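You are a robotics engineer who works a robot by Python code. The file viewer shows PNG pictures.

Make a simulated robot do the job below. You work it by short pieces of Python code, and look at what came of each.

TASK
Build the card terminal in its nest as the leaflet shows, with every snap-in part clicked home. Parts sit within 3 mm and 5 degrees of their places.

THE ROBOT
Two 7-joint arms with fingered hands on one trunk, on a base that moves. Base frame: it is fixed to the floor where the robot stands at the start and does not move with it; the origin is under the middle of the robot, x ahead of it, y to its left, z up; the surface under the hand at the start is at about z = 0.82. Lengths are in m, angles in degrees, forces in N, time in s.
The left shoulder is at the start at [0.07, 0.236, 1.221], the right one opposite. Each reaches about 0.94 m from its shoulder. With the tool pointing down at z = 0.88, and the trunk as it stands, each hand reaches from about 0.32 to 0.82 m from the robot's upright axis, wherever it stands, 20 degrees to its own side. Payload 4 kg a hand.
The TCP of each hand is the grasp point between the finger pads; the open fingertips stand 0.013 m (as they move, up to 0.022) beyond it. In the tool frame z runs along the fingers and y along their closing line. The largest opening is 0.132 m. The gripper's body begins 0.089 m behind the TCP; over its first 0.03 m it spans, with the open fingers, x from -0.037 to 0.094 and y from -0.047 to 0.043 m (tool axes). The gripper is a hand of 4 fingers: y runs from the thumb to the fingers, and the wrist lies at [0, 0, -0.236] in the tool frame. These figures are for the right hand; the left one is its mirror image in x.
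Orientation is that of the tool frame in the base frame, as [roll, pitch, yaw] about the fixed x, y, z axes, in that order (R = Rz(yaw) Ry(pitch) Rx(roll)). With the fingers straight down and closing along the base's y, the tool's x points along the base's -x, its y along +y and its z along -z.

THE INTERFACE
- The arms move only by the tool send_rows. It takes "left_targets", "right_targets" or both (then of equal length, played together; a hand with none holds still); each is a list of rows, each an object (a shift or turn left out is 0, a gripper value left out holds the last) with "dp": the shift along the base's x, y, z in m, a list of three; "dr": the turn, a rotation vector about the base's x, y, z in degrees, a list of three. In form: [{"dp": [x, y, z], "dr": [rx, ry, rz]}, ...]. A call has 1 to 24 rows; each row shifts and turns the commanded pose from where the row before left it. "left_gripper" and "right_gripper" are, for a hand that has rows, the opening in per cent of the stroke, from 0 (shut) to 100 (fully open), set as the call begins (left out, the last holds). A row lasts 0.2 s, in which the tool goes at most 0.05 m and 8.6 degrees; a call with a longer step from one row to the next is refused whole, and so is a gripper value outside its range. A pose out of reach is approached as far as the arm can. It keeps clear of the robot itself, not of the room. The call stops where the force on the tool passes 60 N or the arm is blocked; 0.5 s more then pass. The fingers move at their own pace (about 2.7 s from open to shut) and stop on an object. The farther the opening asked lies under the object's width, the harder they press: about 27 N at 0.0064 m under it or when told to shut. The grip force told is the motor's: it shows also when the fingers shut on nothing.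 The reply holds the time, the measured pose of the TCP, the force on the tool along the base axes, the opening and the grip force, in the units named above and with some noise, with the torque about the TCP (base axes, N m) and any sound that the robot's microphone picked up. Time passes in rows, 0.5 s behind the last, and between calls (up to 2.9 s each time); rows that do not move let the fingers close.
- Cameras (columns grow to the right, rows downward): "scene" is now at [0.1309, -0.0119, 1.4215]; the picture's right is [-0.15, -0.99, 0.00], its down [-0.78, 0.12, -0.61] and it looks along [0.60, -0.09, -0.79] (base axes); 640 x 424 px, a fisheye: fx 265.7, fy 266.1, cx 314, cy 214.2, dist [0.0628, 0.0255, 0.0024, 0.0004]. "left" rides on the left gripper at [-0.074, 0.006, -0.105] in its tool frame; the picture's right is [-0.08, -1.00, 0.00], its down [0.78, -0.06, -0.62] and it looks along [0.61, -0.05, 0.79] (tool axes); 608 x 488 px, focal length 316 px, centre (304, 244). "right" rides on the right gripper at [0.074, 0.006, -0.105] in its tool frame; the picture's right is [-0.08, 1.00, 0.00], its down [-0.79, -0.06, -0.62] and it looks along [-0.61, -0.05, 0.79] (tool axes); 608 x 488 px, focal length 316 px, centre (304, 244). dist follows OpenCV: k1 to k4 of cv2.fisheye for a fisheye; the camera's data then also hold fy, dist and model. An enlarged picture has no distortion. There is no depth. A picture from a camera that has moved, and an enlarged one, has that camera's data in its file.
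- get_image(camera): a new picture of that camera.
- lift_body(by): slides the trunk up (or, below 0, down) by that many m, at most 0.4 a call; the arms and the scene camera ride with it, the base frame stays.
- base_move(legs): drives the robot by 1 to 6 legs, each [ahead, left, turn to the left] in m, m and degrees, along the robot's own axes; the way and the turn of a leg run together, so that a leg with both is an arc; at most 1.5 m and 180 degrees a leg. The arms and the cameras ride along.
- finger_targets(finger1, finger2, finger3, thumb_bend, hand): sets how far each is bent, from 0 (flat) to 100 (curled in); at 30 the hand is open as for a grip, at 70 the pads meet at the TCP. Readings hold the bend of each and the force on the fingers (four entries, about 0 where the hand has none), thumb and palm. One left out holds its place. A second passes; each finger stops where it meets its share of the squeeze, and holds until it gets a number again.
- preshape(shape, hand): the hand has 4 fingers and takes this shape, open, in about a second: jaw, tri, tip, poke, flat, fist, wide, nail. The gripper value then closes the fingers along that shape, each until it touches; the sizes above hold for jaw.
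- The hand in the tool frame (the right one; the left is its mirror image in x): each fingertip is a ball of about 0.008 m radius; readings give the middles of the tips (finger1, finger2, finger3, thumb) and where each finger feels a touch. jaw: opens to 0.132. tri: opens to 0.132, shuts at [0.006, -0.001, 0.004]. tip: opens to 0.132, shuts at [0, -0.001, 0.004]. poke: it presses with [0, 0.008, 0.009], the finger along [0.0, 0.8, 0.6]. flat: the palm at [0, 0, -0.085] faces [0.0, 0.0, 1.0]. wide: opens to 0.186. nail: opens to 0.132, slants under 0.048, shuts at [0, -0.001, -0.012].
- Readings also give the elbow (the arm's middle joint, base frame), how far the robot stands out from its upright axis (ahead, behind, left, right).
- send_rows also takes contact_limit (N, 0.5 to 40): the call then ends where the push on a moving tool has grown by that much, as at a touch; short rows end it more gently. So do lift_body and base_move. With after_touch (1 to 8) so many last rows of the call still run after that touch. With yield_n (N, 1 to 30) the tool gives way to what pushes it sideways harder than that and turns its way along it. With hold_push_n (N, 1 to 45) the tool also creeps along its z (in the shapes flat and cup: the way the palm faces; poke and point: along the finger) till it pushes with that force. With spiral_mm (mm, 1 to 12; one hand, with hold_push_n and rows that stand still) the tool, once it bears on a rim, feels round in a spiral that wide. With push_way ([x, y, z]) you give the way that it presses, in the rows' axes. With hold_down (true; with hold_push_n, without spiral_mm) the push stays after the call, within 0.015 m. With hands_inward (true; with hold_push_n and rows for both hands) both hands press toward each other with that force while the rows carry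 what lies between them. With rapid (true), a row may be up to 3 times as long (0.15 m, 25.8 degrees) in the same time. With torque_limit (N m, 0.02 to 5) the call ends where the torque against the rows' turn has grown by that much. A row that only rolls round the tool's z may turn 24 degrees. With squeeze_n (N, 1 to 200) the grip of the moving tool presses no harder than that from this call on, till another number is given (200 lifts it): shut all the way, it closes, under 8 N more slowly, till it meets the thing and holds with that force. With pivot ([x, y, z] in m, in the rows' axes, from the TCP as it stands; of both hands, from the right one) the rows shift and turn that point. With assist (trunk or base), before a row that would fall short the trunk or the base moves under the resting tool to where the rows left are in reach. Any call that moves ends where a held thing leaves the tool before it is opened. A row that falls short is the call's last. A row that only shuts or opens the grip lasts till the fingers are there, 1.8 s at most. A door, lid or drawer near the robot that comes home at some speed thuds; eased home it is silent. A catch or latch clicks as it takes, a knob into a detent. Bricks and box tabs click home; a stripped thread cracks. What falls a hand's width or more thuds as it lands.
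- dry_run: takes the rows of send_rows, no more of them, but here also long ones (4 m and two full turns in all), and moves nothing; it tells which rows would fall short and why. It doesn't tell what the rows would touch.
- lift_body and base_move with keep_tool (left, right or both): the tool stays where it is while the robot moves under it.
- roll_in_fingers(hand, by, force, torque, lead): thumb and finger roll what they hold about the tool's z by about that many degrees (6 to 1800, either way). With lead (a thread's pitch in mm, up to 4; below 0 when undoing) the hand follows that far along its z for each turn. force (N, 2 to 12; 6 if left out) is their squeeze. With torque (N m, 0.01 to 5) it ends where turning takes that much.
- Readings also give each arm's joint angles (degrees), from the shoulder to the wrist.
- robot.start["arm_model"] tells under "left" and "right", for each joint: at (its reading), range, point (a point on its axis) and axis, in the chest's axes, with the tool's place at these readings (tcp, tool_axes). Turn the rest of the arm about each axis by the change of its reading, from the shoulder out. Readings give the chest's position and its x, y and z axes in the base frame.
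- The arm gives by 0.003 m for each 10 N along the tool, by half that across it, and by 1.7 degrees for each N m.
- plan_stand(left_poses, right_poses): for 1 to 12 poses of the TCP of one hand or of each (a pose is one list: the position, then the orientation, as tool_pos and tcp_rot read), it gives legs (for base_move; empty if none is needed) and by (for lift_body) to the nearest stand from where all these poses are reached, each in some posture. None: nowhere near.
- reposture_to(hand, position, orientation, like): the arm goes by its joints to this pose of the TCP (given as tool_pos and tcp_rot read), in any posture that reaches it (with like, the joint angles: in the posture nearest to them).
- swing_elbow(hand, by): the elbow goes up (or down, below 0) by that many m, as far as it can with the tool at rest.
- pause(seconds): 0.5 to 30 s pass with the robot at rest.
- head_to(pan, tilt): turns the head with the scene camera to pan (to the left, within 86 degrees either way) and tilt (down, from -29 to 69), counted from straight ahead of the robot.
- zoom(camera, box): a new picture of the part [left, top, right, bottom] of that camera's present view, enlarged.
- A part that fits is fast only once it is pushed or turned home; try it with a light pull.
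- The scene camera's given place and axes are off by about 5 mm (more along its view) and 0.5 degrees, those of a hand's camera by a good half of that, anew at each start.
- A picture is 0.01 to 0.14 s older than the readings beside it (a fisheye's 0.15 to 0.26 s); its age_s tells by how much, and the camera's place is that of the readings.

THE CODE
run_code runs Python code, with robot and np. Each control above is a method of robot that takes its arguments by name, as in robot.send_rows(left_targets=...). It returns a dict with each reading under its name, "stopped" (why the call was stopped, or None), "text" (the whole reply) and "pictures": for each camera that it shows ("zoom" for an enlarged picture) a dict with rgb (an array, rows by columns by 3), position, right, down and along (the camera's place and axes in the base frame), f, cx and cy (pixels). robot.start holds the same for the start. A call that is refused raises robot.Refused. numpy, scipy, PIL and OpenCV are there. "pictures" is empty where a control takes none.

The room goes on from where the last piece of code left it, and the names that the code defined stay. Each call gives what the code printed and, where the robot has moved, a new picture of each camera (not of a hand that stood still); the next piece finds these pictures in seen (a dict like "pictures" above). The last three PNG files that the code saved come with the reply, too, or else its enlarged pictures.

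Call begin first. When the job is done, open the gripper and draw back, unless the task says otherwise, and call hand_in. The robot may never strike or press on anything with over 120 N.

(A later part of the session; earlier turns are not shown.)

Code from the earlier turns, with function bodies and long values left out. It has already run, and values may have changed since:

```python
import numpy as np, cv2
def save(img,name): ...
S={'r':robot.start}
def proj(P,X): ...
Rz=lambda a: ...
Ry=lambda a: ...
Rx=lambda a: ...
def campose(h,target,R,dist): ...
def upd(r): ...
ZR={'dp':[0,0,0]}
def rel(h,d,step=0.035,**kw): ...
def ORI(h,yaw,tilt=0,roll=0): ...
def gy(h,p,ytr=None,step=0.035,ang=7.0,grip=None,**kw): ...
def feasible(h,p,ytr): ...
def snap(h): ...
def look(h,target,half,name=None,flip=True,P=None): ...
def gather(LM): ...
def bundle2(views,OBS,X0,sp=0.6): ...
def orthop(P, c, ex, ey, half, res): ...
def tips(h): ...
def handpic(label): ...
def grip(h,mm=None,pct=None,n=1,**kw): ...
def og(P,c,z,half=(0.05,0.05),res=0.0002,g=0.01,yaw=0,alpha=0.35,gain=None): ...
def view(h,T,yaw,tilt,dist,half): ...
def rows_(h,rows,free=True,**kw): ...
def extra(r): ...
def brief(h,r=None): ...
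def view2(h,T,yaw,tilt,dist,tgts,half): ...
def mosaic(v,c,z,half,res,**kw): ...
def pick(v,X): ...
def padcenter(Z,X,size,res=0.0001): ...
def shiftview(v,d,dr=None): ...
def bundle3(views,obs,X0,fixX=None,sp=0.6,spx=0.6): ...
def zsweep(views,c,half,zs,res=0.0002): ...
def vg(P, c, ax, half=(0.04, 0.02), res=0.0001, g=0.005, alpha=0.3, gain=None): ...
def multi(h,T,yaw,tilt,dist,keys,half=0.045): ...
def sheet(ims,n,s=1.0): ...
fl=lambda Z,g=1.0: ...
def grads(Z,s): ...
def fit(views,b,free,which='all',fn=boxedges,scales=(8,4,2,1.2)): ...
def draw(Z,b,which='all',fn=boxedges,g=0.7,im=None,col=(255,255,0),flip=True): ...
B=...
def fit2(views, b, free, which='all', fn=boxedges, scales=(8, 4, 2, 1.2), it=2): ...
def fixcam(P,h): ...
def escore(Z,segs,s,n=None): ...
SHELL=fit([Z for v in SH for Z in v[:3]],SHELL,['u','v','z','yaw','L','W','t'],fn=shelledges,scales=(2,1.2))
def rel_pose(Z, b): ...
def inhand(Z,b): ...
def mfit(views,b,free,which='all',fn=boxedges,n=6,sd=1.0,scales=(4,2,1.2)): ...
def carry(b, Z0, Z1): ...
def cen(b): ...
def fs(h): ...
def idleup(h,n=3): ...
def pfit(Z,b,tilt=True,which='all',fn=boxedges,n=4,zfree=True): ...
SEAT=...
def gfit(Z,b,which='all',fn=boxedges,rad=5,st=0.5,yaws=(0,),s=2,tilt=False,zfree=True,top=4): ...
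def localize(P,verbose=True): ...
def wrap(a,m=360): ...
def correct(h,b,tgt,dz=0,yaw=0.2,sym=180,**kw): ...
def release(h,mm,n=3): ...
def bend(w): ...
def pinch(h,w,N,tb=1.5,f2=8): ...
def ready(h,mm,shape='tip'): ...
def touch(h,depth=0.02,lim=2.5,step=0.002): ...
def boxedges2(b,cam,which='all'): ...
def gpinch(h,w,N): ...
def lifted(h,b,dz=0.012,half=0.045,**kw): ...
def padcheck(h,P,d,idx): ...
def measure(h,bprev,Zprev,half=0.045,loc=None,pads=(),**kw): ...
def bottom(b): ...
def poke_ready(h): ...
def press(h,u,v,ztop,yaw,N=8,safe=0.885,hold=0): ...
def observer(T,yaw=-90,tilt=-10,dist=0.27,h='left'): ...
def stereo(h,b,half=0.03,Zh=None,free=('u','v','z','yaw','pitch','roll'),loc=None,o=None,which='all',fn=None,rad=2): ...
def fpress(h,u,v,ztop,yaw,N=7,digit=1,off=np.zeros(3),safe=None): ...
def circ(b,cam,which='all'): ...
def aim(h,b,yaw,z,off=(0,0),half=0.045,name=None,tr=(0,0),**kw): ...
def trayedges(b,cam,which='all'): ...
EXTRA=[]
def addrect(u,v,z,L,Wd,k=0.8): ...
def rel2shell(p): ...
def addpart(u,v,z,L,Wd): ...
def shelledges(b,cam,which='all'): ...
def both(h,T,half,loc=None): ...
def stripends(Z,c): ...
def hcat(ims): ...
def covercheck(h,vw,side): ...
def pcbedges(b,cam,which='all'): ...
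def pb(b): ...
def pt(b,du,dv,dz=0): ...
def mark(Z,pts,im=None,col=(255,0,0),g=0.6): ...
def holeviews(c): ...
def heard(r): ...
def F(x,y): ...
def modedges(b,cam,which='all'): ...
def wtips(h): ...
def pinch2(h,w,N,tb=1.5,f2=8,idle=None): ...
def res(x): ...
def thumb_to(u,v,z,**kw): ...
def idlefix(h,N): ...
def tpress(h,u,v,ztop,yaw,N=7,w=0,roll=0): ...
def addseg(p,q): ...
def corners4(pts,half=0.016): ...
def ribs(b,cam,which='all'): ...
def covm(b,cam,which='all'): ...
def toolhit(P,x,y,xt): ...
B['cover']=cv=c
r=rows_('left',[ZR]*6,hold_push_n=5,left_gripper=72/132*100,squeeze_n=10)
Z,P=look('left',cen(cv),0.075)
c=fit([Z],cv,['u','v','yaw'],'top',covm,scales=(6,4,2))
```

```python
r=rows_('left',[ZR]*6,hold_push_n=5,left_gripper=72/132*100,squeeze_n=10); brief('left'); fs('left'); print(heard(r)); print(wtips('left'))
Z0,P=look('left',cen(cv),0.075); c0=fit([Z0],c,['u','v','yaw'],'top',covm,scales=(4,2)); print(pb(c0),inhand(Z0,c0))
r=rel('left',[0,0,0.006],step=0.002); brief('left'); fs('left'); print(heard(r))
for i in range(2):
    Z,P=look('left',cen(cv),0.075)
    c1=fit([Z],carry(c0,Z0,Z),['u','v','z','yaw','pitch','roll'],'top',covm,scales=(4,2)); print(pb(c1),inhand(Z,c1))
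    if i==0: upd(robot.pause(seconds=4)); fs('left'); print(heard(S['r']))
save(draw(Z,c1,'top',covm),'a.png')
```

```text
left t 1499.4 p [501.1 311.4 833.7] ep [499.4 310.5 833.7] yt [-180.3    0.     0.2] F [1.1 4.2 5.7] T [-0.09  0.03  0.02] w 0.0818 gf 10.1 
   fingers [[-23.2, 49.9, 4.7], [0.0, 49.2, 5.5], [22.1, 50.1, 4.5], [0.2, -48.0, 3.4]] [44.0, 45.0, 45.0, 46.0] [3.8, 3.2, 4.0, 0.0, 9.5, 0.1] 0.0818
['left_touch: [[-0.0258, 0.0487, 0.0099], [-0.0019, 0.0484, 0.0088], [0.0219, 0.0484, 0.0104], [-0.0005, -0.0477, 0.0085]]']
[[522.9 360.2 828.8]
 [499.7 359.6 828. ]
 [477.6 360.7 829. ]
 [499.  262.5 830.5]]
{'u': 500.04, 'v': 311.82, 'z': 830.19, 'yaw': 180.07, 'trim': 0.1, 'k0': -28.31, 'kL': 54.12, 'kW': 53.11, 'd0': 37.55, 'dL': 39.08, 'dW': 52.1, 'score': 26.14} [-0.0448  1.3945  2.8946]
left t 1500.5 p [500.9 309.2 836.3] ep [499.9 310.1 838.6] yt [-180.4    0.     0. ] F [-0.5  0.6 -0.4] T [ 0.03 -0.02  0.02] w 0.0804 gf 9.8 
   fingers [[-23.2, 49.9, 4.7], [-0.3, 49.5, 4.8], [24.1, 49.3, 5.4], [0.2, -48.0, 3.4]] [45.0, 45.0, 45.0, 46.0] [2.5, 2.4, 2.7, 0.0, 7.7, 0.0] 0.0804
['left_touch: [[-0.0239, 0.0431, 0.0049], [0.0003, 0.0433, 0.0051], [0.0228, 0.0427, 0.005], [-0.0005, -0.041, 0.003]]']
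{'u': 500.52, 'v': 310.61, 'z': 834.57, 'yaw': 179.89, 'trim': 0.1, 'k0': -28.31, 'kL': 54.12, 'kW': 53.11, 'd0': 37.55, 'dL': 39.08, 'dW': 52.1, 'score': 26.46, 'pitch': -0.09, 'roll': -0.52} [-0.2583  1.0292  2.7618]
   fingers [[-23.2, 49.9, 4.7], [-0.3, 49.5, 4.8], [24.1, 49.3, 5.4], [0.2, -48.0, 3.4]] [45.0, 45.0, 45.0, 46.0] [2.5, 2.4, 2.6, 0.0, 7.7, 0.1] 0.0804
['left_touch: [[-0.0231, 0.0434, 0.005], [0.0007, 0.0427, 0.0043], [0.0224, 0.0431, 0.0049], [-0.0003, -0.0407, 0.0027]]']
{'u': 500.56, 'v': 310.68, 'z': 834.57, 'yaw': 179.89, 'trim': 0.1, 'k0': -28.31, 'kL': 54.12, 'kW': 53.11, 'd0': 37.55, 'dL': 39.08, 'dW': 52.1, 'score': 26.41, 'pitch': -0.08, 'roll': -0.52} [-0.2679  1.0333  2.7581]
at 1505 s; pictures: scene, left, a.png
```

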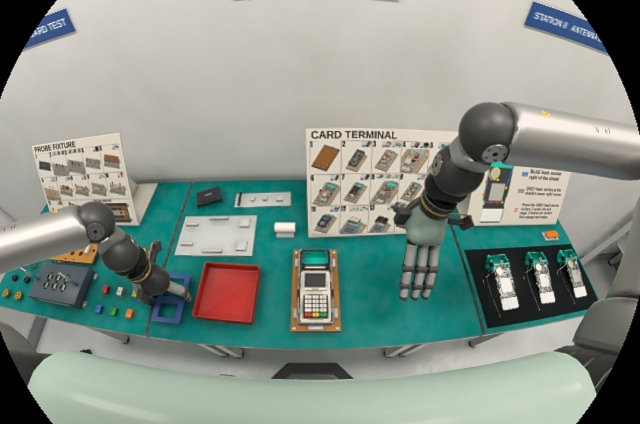

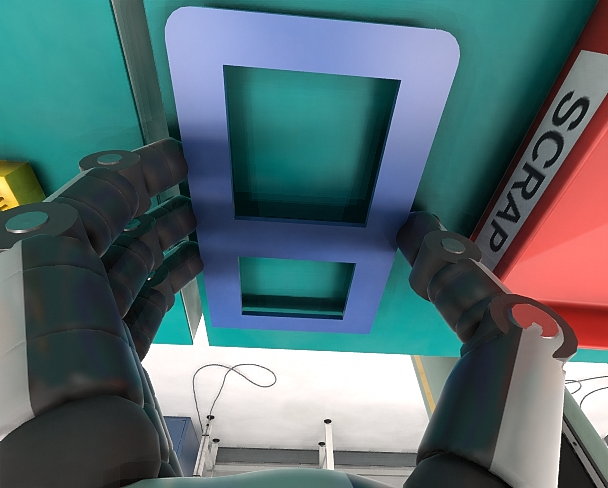

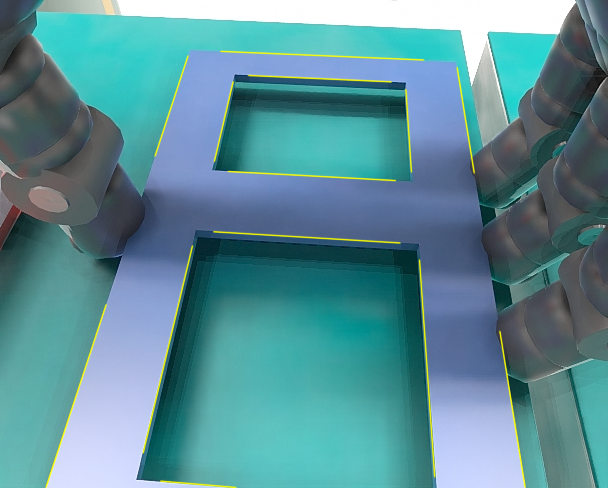

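```python
Z0=Z; b0=c1
gy('left',[0.50,0.31,0.90],[-180,0,0],step=0.012)
for p,y in [([0.55,0.20,0.915],-135),([0.57,0.11,0.915],-90),([0.56,0.03,0.915],-45),([0.53,-0.03,0.915],0),([0.5157,-0.0668,0.90],0.3)]:
    ok=feasible('left',p,[y,0,0]); print(p,y,ok)
    if not ok[0]: break
    gy('left',p,[y,0,0],step=0.02,ang=5); fs('left')
brief('left'); print(S['r']['left_joint angles'])
save(snap('left')['rgb'][::-1,::-1],'a.png')
```

```text
[0.55, 0.2, 0.915] -135 (True, 'every row is in reach')
   fingers [[-23.2, 49.9, 4.7], [-0.3, 49.5, 4.8], [24.1, 49.3, 5.4], [0.2, -48.0, 3.4]] [45.0, 45.0, 45.0, 46.0] [2.5, 2.5, 2.7, 0.0, 7.6, 0.1] 0.0805
[0.57, 0.11, 0.915] -90 (True, 'every row is in reach')
   fingers [[-23.2, 49.9, 4.7], [-0.3, 49.5, 4.8], [24.1, 49.3, 5.4], [0.2, -48.0, 3.4]] [45.0, 45.0, 45.0, 46.0] [2.5, 2.4, 2.7, 0.0, 7.6, 0.1] 0.0805
[0.56, 0.03, 0.915] -45 (True, 'every row is in reach')
   fingers [[-23.0, 49.1, 4.6], [0.0, 49.5, 5.5], [24.1, 49.3, 5.4], [0.2, -48.0, 3.4]] [45.0, 45.0, 45.0, 46.0] [2.4, 2.8, 2.7, 0.0, 7.8, 0.0] 0.0811
[0.53, -0.03, 0.915] 0 (True, 'every row is in reach')
   fingers [[-23.0, 49.1, 4.6], [0.0, 49.5, 5.5], [24.1, 49.3, 5.4], [0.2, -48.0, 3.4]] [45.0, 45.0, 45.0, 46.0] [2.4, 2.8, 2.6, 0.0, 7.8, 0.0] 0.0811
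[0.5157, -0.0668, 0.9] 0.3 (True, 'every row is in reach')
   fingers [[-23.0, 49.1, 4.6], [0.0, 49.5, 5.5], [24.1, 49.3, 5.4], [0.2, -48.0, 3.4]] [45.0, 45.0, 45.0, 46.0] [2.6, 2.8, 2.8, 0.0, 8.0, 0.0] 0.0811
left t 1518.3 p [514.6 -66.4 899.1] ep [515.4 -66.7 899.8] yt [ 0.2 -0.2 -0.1] F [ 0.7 -0.5  0.7] T [-0.02  0.02  0.  ] w 0.0811 gf 9.5 
[100.9, 6.9, -109.8, 120.2, -68.7, -0.1, 111.4]
at 1518 s; pictures: scene, left, a.png
```

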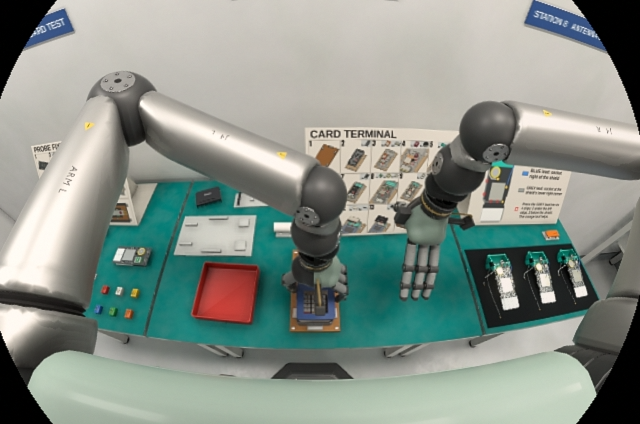

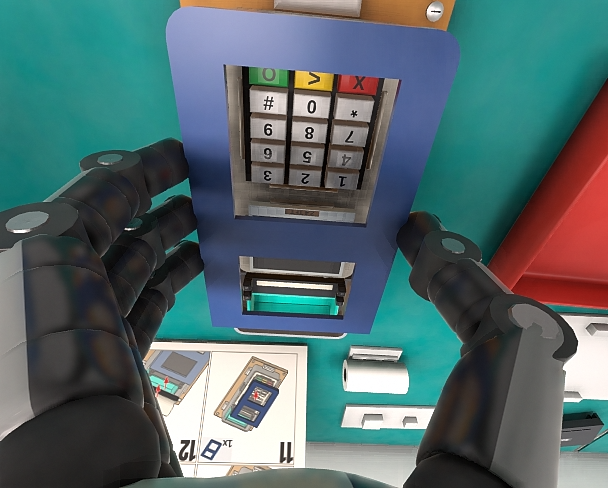

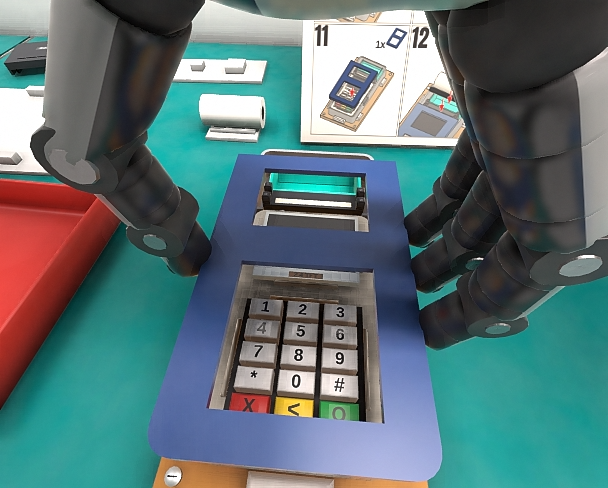

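```python
T=np.array([0.52,-0.0668,0.868])
for yaw,tilt,dist in [(90,-30,0.33),(100,-30,0.33),(90,-25,0.33),(100,-25,0.33),(90,-20,0.33)]:
    p=campose('right',T,ORI('right',yaw,tilt),dist); ok=feasible('right',p,[yaw,tilt]); print(yaw,tilt,p.round(3),ok[0])
    if ok[0]: gy('right',p,[yaw,tilt],step=0.02); break
r=gy('left',[0.5157,-0.0668,0.884],[0.3,0,0],step=0.004,contact_limit=3); brief('left')
Zr,Pr=look('right',[0.53,-0.10,0.868],0.11,'a.png')
Za,_=look('right',[0.465,-0.105,0.868],0.035,P=Pr); Zb,_=look('right',[0.575,-0.105,0.868],0.035,P=Pr)
save(np.hstack([Za['rgb'][::-1,::-1],Zb['rgb'][::-1,::-1]]),'b.png')
print(len(EXTRA))
```

```text
90 -30 [ 0.509 -0.255  0.939] True
left t 1522.1 p [516.8 -67.  882.9] ep [515.9 -66.8 883.8] yt [ 0.7 -0.2  0. ] F [ 0.7 -0.2 -0.3] T [0.03 0.02 0.01] w 0.0811 gf 10.0 
32
at 1522 s; pictures: scene, right, left, a.png, b.png
```

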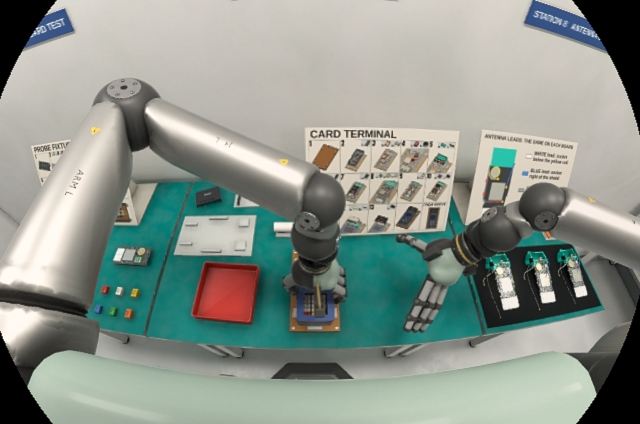

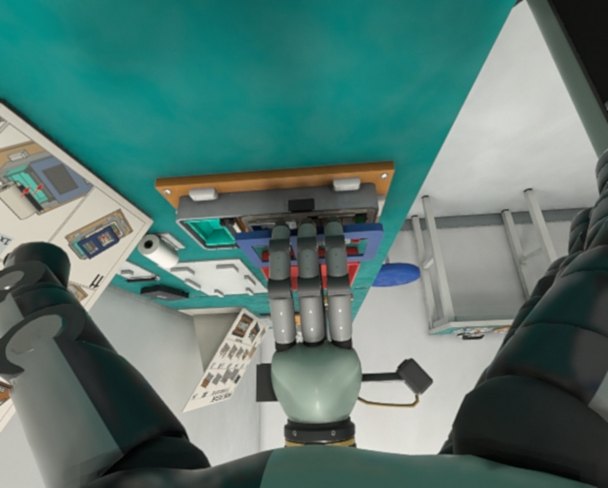

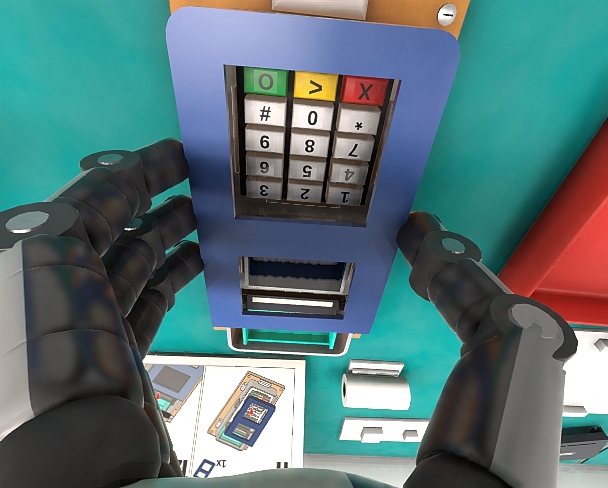

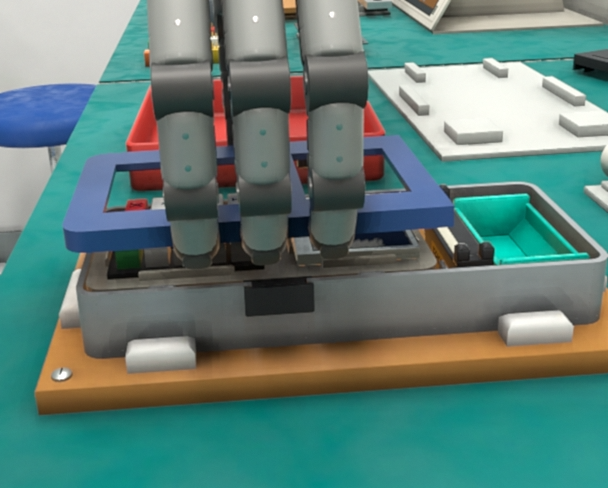

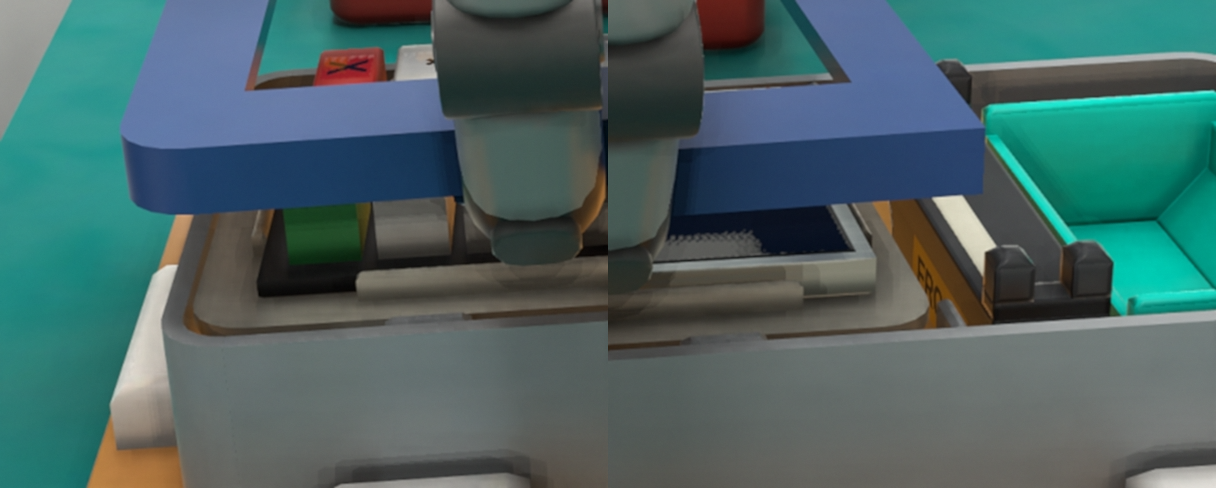

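```python
print(SHELL)
for e in EXTRA: print(np.round(np.array(e),4).tolist())
```

```text
{'u': np.float64(545.3788018651603), 'v': np.float64(-66.80364540429986), 'z': np.float64(856.055297370584), 'yaw': np.float64(0.2063776011615373), 'L': np.float64(195.98140659971745), 'W': np.float64(84.0741762966195), 't': np.float64(2.5944699508969613), 'score': np.float64(10.983091490213523)}
[[-34.5456, -44.2329, -0.2553], [-14.7056, -44.2329, -0.2553]]
[[-37.0256, -43.5279, -0.2553], [-37.0256, -37.8879, -0.2553]]
[[-34.5456, -37.1829, -0.2553], [-14.7056, -37.1829, -0.2553]]
[[-12.2256, -43.5279, -0.2553], [-12.2256, -37.8879, -0.2553]]
[[-34.4524, 37.1673, -0.2553], [-14.6124, 37.1673, -0.2553]]
[[-36.9324, 37.8723, -0.2553], [-36.9324, 43.5123, -0.2553]]
[[-34.4524, 44.2173, -0.2553], [-14.6124, 44.2173, -0.2553]]
[[-12.1324, 37.8723, -0.2553], [-12.1324, 43.5123, -0.2553]]
[[44.5409, -25.1628, -2.9553], [47.9009, -25.1628, -2.9553]]
[[44.1209, -20.1628, -2.9553], [44.1209, 19.8372, -2.9553]]
[[44.5409, 24.8372, -2.9553], [47.9009, 24.8372, -2.9553]]
[[48.3209, -20.1628, -2.9553], [48.3209, 19.8372, -2.9553]]
[[-103.9478, -58.5374, -26.0553], [-68.9478, -58.5232, -26.0553]]
[[-68.9478, -58.5232, -26.0553], [-33.9478, -58.5091, -26.0553]]
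[[-33.9478, -58.5091, -26.0553], [1.0522, -58.4949, -26.0553]]
[[1.0522, -58.4949, -26.0553], [36.0522, -58.4808, -26.0553]]
[[36.0522, -58.4808, -26.0553], [71.0522, -58.4666, -26.0553]]
[[71.0522, -58.4666, -26.0553], [106.0522, -58.4524, -26.0553]]
[[-111.0275, -54.6305, -26.0553], [-111.0396, -24.6305, -26.0553]]
[[-111.0598, 25.3695, -26.0553], [-111.072, 55.3694, -26.0553]]
[[-103.9954, 59.282, -26.0553], [-68.9954, 59.2961, -26.0553]]
[[-68.9954, 59.2961, -26.0553], [-33.9954, 59.3103, -26.0553]]
[[-33.9954, 59.3103, -26.0553], [1.0046, 59.3245, -26.0553]]
[[1.0046, 59.3245, -26.0553], [36.0046, 59.3386, -26.0553]]
[[36.0046, 59.3386, -26.0553], [71.0046, 59.3528, -26.0553]]
[[71.0046, 59.3528, -26.0553], [106.0046, 59.3669, -26.0553]]
[[113.1288, -54.5399, -26.0553], [113.1167, -24.5399, -26.0553]]
[[113.0964, 25.4601, -26.0553], [113.0843, 55.4601, -26.0553]]
[[-81.6653, -35.9656, -1.2553], [22.4547, -35.9656, -1.2553]]
[[-94.6803, -28.7656, -1.2553], [-94.6803, 28.8344, -1.2553]]
[[-81.6653, 36.0344, -1.2553], [22.4547, 36.0344, -1.2553]]
[[35.4697, -28.7656, -1.2553], [35.4697, 28.8344, -1.2553]]
at 1522 s; pictures: none, as the robot has not moved
```

```python
EXTRA_FRAME=EXTRA[-4:]; del EXTRA[-4:]
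KP=dict(u=487.3,v=-66.6,z=865.3,yaw=0.05)
def occl(p,cam,b):
    # is point p (m) hidden by cover b's plate?
    R=Rz(b['yaw'])@Ry(b.get('pitch',0))@Rx(b.get('roll',0)); c=np.array([b['u'],b['v'],b['z']])
    a=R.T@(np.array(p)*1000-c); o=R.T@(np.array(cam)*1000-c)
    for zz in (0,-3,-b['H']):
        if a[2]>zz-0.2: continue
        t=(zz-a[2])/(o[2]-a[2]); q=a+t*(o-a)
        if abs(q[0])<b['L']/2+1.5 and abs(q[1])<b['W']/2+1.5:
            inw=any(abs(q[0]-b[x+'0'])<b[x+'L']/2-1 and abs(q[1])<b[x+'W']/2-1 for x in 'kd' if x+'0' in b)
            if not inw: return True
    return False
def mkloc(b,extra=(),hide=None):
    def loc(P,verbose=True):
        segs=[]
        for p,q in list(shelledges(SHELL,P['position']))+list(extra):
            p=np.array(p);q=np.array(q); n=max(1,int(np.linalg.norm(q-p)/0.012))
            for i in range(n):
                a,e=p+(q-p)*i/n,p+(q-p)*(i+1)/n
                if occl(a,P['position'],b) or occl(e,P['position'],b): continue
                uv=proj(P,(a+e)/2)
                if not(8<uv[0]<600 and 8<uv[1]<480): continue
                if hide and hide(P,(a+e)/2,uv): continue
                segs.append((a,e))
        A=np.array(segs); fn=lambda s,cam,which='all':A+np.array([s['u'],s['v'],s['z']])/1000
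        C=sorted([(escore(P,A+np.array([x,y,z])/1000,1.2,n=4),x,y,z) for x in np.arange(-2.5,2.6,.5) for y in np.arange(-2.5,2.6,.5) for z in (-1,0,1)],reverse=True)
        R=[fit([P],dict(u=x,v=y,z=z),['u','v','z'],fn=fn,scales=(1.2,0.8)) for _,x,y,z in C[:3]]
        s=max(R,key=lambda c:c['score']); d=-np.array([s['u'],s['v'],s['z']])/1000
        if verbose: print('  loc',(d*1000).round(2),round(s['score'],1),len(segs))
        LOC[P['position'][1]>-0.2]=draw(P,s,'all',fn)
        return d,s
    return loc
LOC={}
Zl,Pl=look('left',[0.5157,-0.0668,0.88],0.08)
b=carry(b0,Z0,Zl); print(pb(b))
keyseg=[(pt(KP,-24,s*24.65,-0.8),pt(KP,24,s*24.65,-0.8)) for s in(-1,1)]
loc=mkloc(b,[])
Z,cs=stereo('left',b,0.085,loc=loc,which='all',fn=covm,rad=1.5)
save(np.hstack([LOC[True],LOC[False]]),'b.png')
```

```text
{'u': 515.46, 'v': -68.12, 'z': 880.91, 'yaw': 1.01, 'trim': 0.1, 'k0': -28.31, 'kL': 54.12, 'kW': 53.11, 'd0': 37.55, 'dL': 39.08, 'dW': 52.1, 'score': 26.41, 'pitch': -0.23, 'roll': -0.52}
  loc [-0.53 -0.03 -0.05] 36.6 20
  loc [ 0.58 -0.58  1.07] 18.0 71
  stereo {'u': 514.72, 'v': -67.51, 'z': 881.29, 'yaw': 0.94, 'trim': 0.1, 'k0': -28.31, 'kL': 54.12, 'kW': 53.11, 'd0': 37.55, 'dL': 39.08, 'dW': 52.1, 'score': 19.01, 'pitch': -0.15, 'roll': -2.22} [-0.5  0.4  2.3] mid [514.73 -67.65 877.54]
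at 1522 s; pictures: a.png, b.png
```

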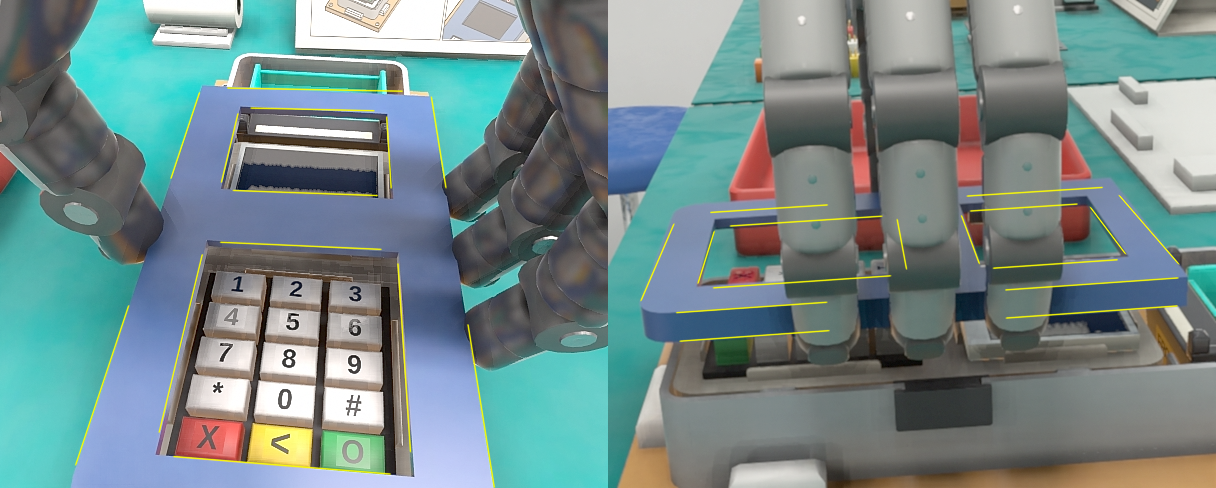

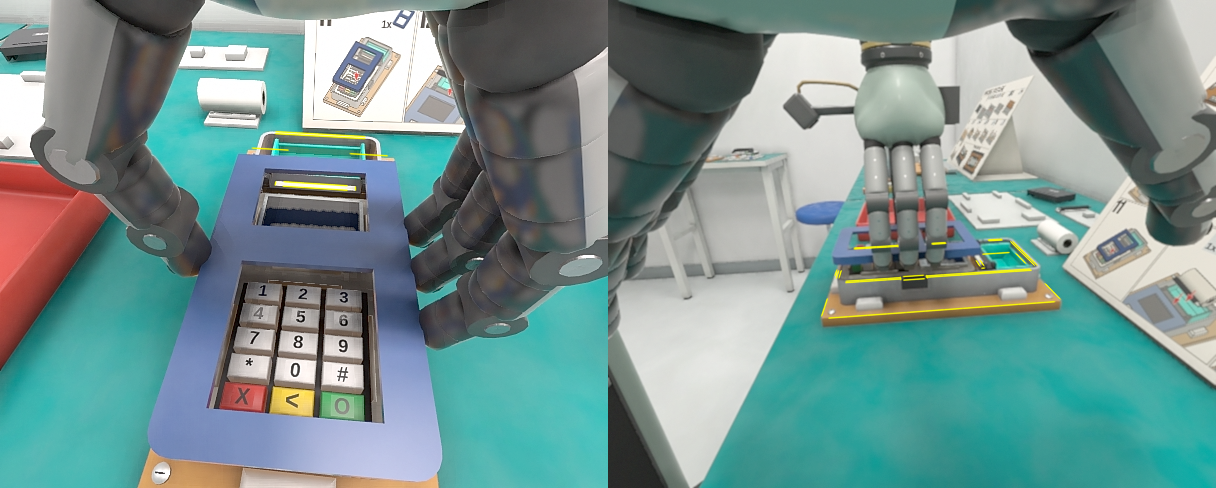

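```python
SEAT['cover']=(515.6,-66.9)
Z0,b0=Z,dict(cs,roll=-0.8)
r=correct('left',cs,SEAT['cover'],dz=-11,yaw=0.2,sym=360,contact_limit=3); brief('left'); print(heard(r))
b=dict(cs,u=515.6,v=-66.9,z=cs['z']-11,yaw=0.2,roll=-0.8)
loc=mkloc(b,keyseg)
Z,cs=stereo('left',b,0.085,loc=loc,which='all',fn=covm,rad=1.0)
corners4([[487.5,-45,867],[487.5,-88,867],[455,-106,860],[580,-106,860]],0.03)
```

```text
correct [  0.88   0.61 -11.  ] -0.74
left t 1523.2 p [515.  -66.9 872.7] ep [516.5 -66.4 872.8] yt [0.1 0.  0. ] F [ 0.4 -1.  -0.4] T [ 0.    0.03 -0.01] w 0.0811 gf 10.2 
['left_touch: [[-0.0237, 0.0438, 0.0051], [0.0003, 0.0435, 0.0055], [0.0226, 0.0432, 0.0051], [0.0, -0.0413, 0.0029]]']
  loc [ 1.7  -0.01 -1.  ] 31.1 23
  loc [ 1.01 -0.55  0.97] 17.3 65
  stereo {'u': 516.26, 'v': -67.35, 'z': 869.97, 'yaw': 0.27, 'trim': 0.1, 'k0': -28.31, 'kL': 54.12, 'kW': 53.11, 'd0': 37.55, 'dL': 39.08, 'dW': 52.1, 'score': 19.98, 'pitch': 0.11, 'roll': -2.25} [-1.   0.9  1.7] mid [516.25 -67.49 866.22]
at 1523 s; pictures: scene, left, a.png, b.png
```

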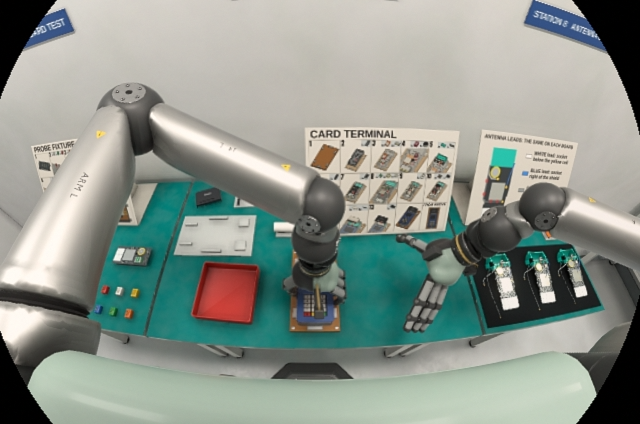

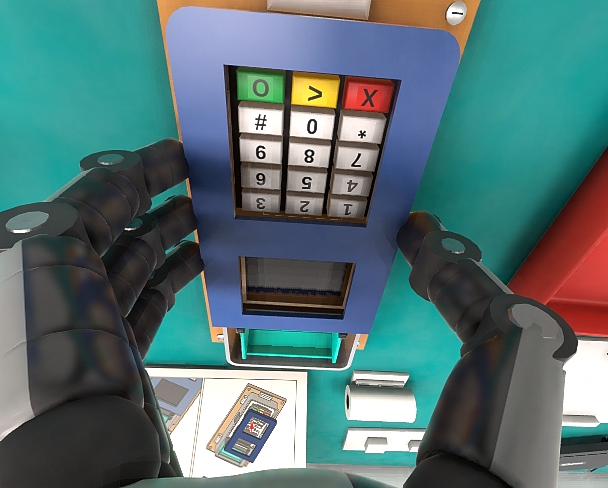

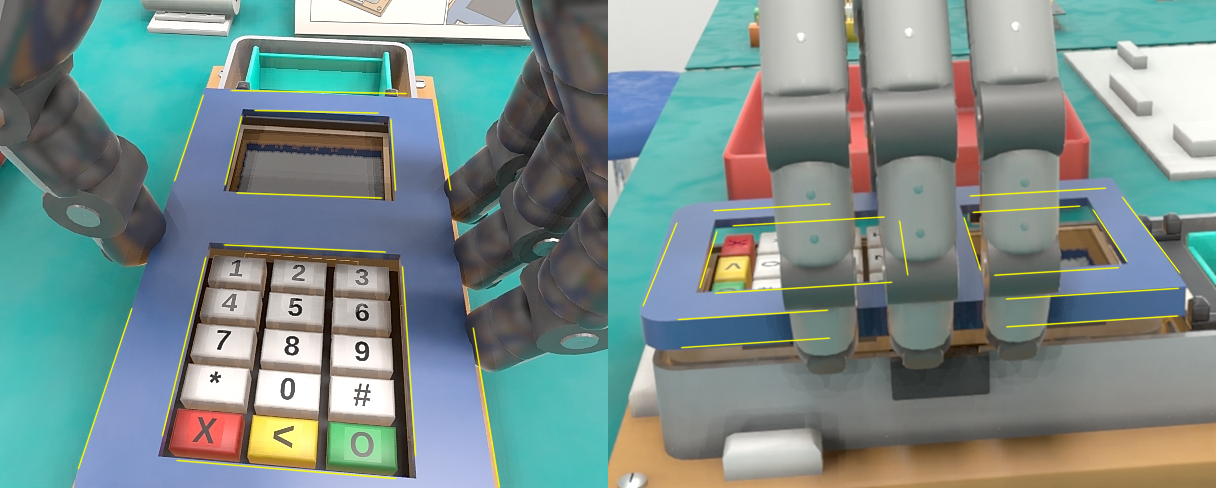

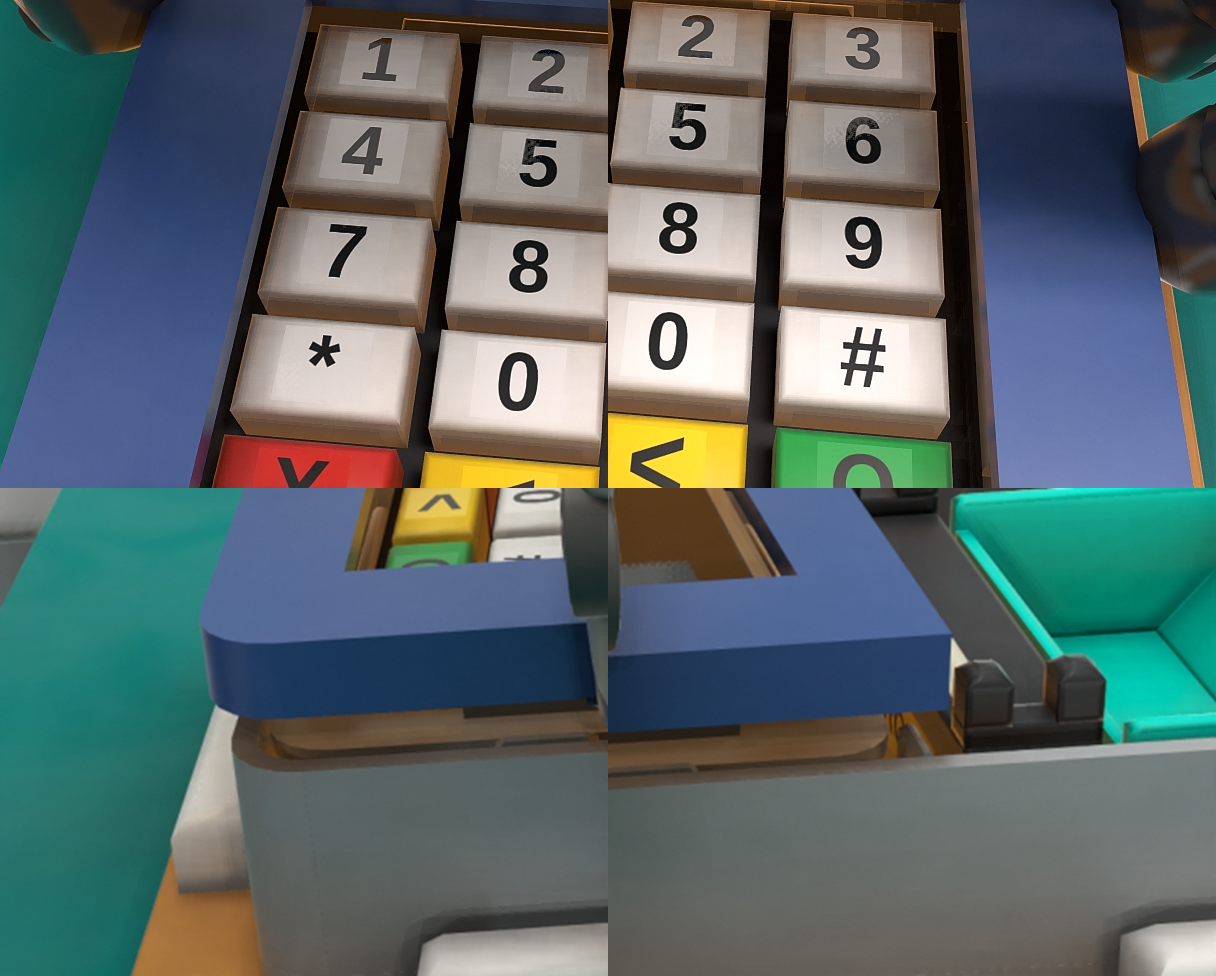

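```python
def rrect(b,z,R0=8,ends=(-1,1),L=None,W=None,n=4):
    L=L or b['L'];W=W or b['W']; pts=[]
    for sx,sy,a0 in ((1,1,0),(-1,1,90),(-1,-1,180),(1,-1,270)):
        r=R0 if sx in ends else 0.01
        for a in np.radians(np.linspace(a0,a0+90,n+1)): pts.append(pt(b,sx*(L/2-r)+r*np.cos(a),sy*(W/2-r)+r*np.sin(a),z))
    return [(pts[i],pts[(i+1)%len(pts)]) for i in range(len(pts))]
def ov(h,T,half,items,P=None,d=None):
    P=P or snap(h); Z,_=look(h,np.array(T)/1000,half,P=P)
    if d is not None: shiftview([Z],d)
    im=np.ascontiguousarray(Z['rgb'].copy())
    import cv2
    for segs,col in items:
        for p,q in segs:
            a,e=proj(Z,np.array(p)),proj(Z,np.array(q)); cv2.line(im,tuple((np.array(a)*16).astype(int)),tuple((np.array(e)*16).astype(int)),col,1,cv2.LINE_AA,4)
    return im[::-1,::-1]
P=snap('right'); d,_=loc(P); P=snap('right')
items=[(rrect(SHELL,0),(255,255,0)),(rrect(SHELL,-26),(255,255,0)),(rrect(cs,0,ends=(-1,)),(255,0,0)),(rrect(cs,-7,ends=(-1,)),(255,0,0))]
save(np.vstack([np.hstack([ov('right',[455,-106,858],0.028,items,P,d),ov('right',[580,-106,860],0.028,items,P,d)]),np.hstack([ov('right',[635,-100,850],0.028,items,P,d),ov('right',[455,-35,865],0.028,items,P,d)])]),'a.png')
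```

```text
loc [ 1.02 -0.55  0.97] 17.6 65
at 1523 s; pictures: a.png
```

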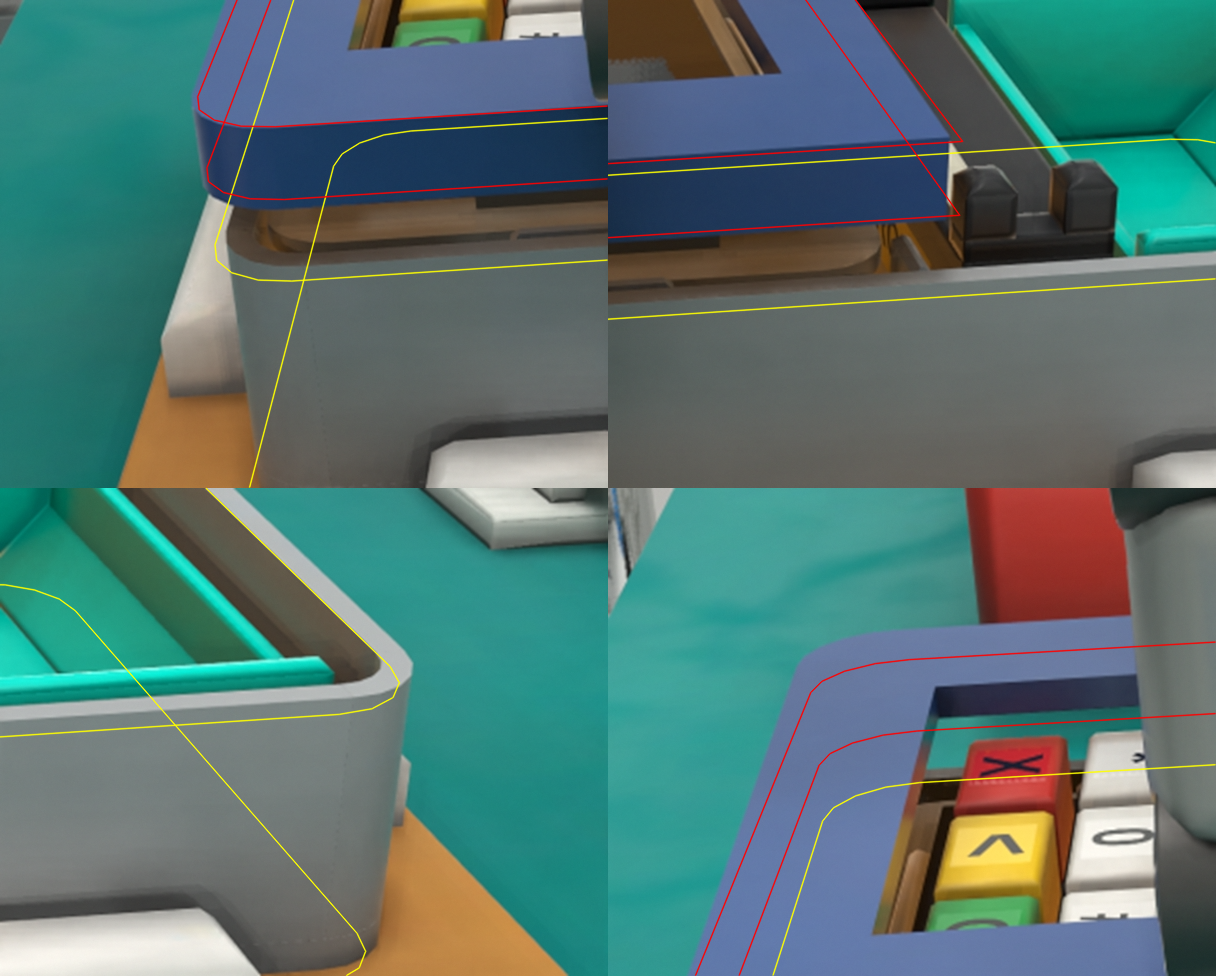

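```python
def keym(b,cam,which='all'):
    out=[]
    for s in (-1,1):
        for vv in (24.65,9.6,7.5):
            for k in range(5):
                uu=-21.3+k*10.65
                out.append((pt(b,uu-3,s*vv,-0.6),pt(b,uu+3,s*vv,-0.6)))
    return out
def shellz(b,cam,which='all'):
    out=[]; L,W=b['L']/2,b['W']/2; c=np.array(cam)*1000
    s=-1 if c[1]<b['v'] else 1
    for a0,a1 in ((-88,-70),(-70,-56),(15,50),(50,88)): out.append((pt(b,a0,s*W),pt(b,a1,s*W)))
    for a0,a1 in ((50,70),(70,88)):
        out.append((pt(b,a0,s*(W-2.6)),pt(b,a1,s*(W-2.6)))); out.append((pt(b,a0,-s*W),pt(b,a1,-s*W))); out.append((pt(b,a0,-s*(W-2.6)),pt(b,a1,-s*(W-2.6))))
    for o in (0,2.6):
        for a0,a1 in ((-32,0),(0,32)): out.append((pt(b,L-o,a0),pt(b,L-o,a1)))
    R=Rz(b['yaw']); cc=np.array([b['u'],b['v'],b['z']])
    for p,q in EXTRA[12:]:
        if s*p[1]>0 and s*q[1]>0: out.append(((cc+R@np.array(p))/1000,(cc+R@np.array(q))/1000))
    return out
def relcover(b):
    Zr,Pr=look('right',[0.545,-0.09,0.85],0.125)
    s=gfit(Zr,SHELL,fn=shellz,rad=2,s=2.5,top=3); s=fit([Zr],dict(s,yaw=SHELL['yaw']),['u','v','z'],fn=shellz,scales=(2,1.3)); dr=cen(SHELL)-cen(s); print('right',(dr*1000).round(2),round(s['score'],1))
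    shiftview([Zr],dr)
    Zl,Pl=look('left',[0.50,-0.0668,0.868],0.07)
    k=gfit(Zl,KP,fn=keym,rad=2.5,s=2.5,top=3,zfree=False); print('keys',pb(k))
    shiftview([Zl],np.array([0,KP['v']-k['v'],0])/1000)
    cl=fit([Zl],b,['u','v','z','yaw','pitch','roll'],'top',covm,scales=(5,3,2)); print('left ',{q:round(float(cl[q]),2) for q in('u','v','z','yaw','pitch','roll')})
    cr=fit([Zr],dict(cl,u=b['u']),['u','z','pitch','roll'],'all',covm,scales=(5,3,2)); print('right',{q:round(float(cr[q]),2) for q in('u','v','z','yaw','pitch','roll')})
    im1=draw(Zl,cl,'top',lambda b,c,w:covm(b,c,w)+keym(dict(k,v=KP['v']),c)); im2=draw(Zr,cr,'all',lambda b,c,w:covm(b,c,w)+shellz(SHELL,c))
    save(np.hstack([im1,im2]),'a.png'); return dict(cl,u=cr['u'],z=cr['z']),k
cc,k=relcover(dict(cs,u=514.8,v=-68,roll=-0.6))
```

```text
right [ 0.25  0.97 -0.79] 23.8
keys {'u': 487.15, 'v': -66.64, 'z': 865.3, 'yaw': 0.08, 'score': 41.13}
left  {'u': 515.29, 'v': -67.49, 'z': 869.5, 'yaw': 0.56, 'pitch': -0.24, 'roll': 0.6}
right {'u': 514.77, 'v': -67.49, 'z': 870.13, 'yaw': 0.56, 'pitch': 0.04, 'roll': -0.43}
at 1523 s; pictures: a.png
```

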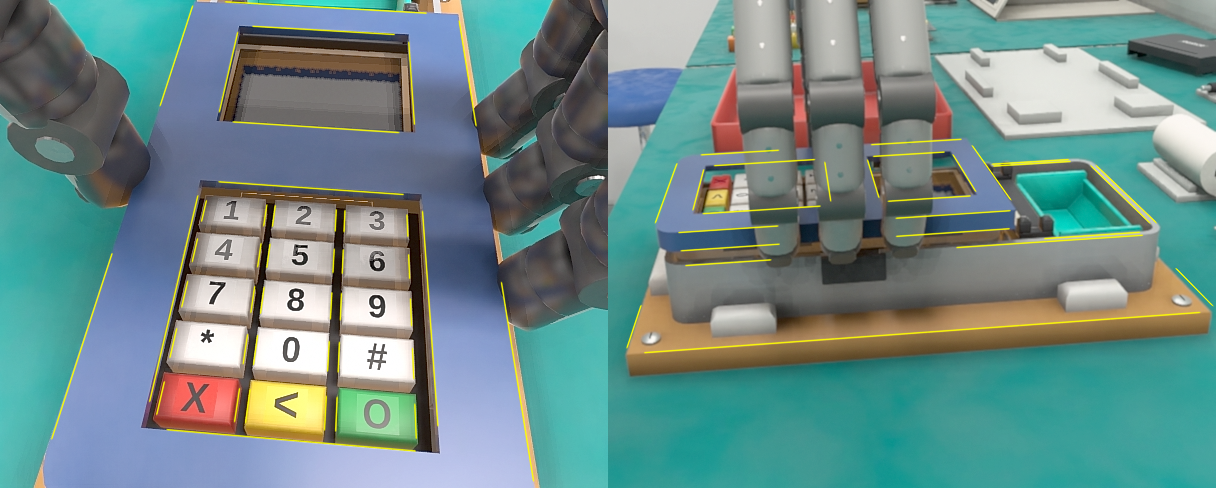

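```python
r=rows_('left',[{'dp':[0.0011,0.0008,-0.0015],'dr':[0,0,-0.35]},{'dp':[0,0,-0.0012]}]+[ZR]*2,contact_limit=3); brief('left'); print(heard(r))
cc,k=relcover(dict(cc,u=515.9,v=-66.7,z=cc['z']-2.9,yaw=0.25,roll=-0.3))
corners4([[487.5,-45,867],[487.5,-88,867],[455,-106,860],[580,-106,860]],0.03)
```

```text
left t 1524.2 p [517.8 -65.  869.4] ep [517.6 -65.5 869.9] yt [-0.4  0.1  0.1] F [-0.2 -0.3  0.4] T [-0.02  0.02  0.01] w 0.0811 gf 10.1 
['left_touch: [[-0.0229, 0.0424, 0.0054], [0.0001, 0.0435, 0.0056], [0.0224, 0.0427, 0.0051], [0.0004, -0.0399, 0.0028]]']
right [ 0.23  0.96 -0.77] 24.5
keys {'u': 487.51, 'v': -66.37, 'z': 865.3, 'yaw': 0.14, 'score': 42.67}
left  {'u': 516.89, 'v': -66.02, 'z': 867.03, 'yaw': 0.06, 'pitch': -0.11, 'roll': -0.17}
right {'u': 516.44, 'v': -66.02, 'z': 867.26, 'yaw': 0.06, 'pitch': 0.06, 'roll': -0.19}
at 1524 s; pictures: scene, a.png, b.png
```

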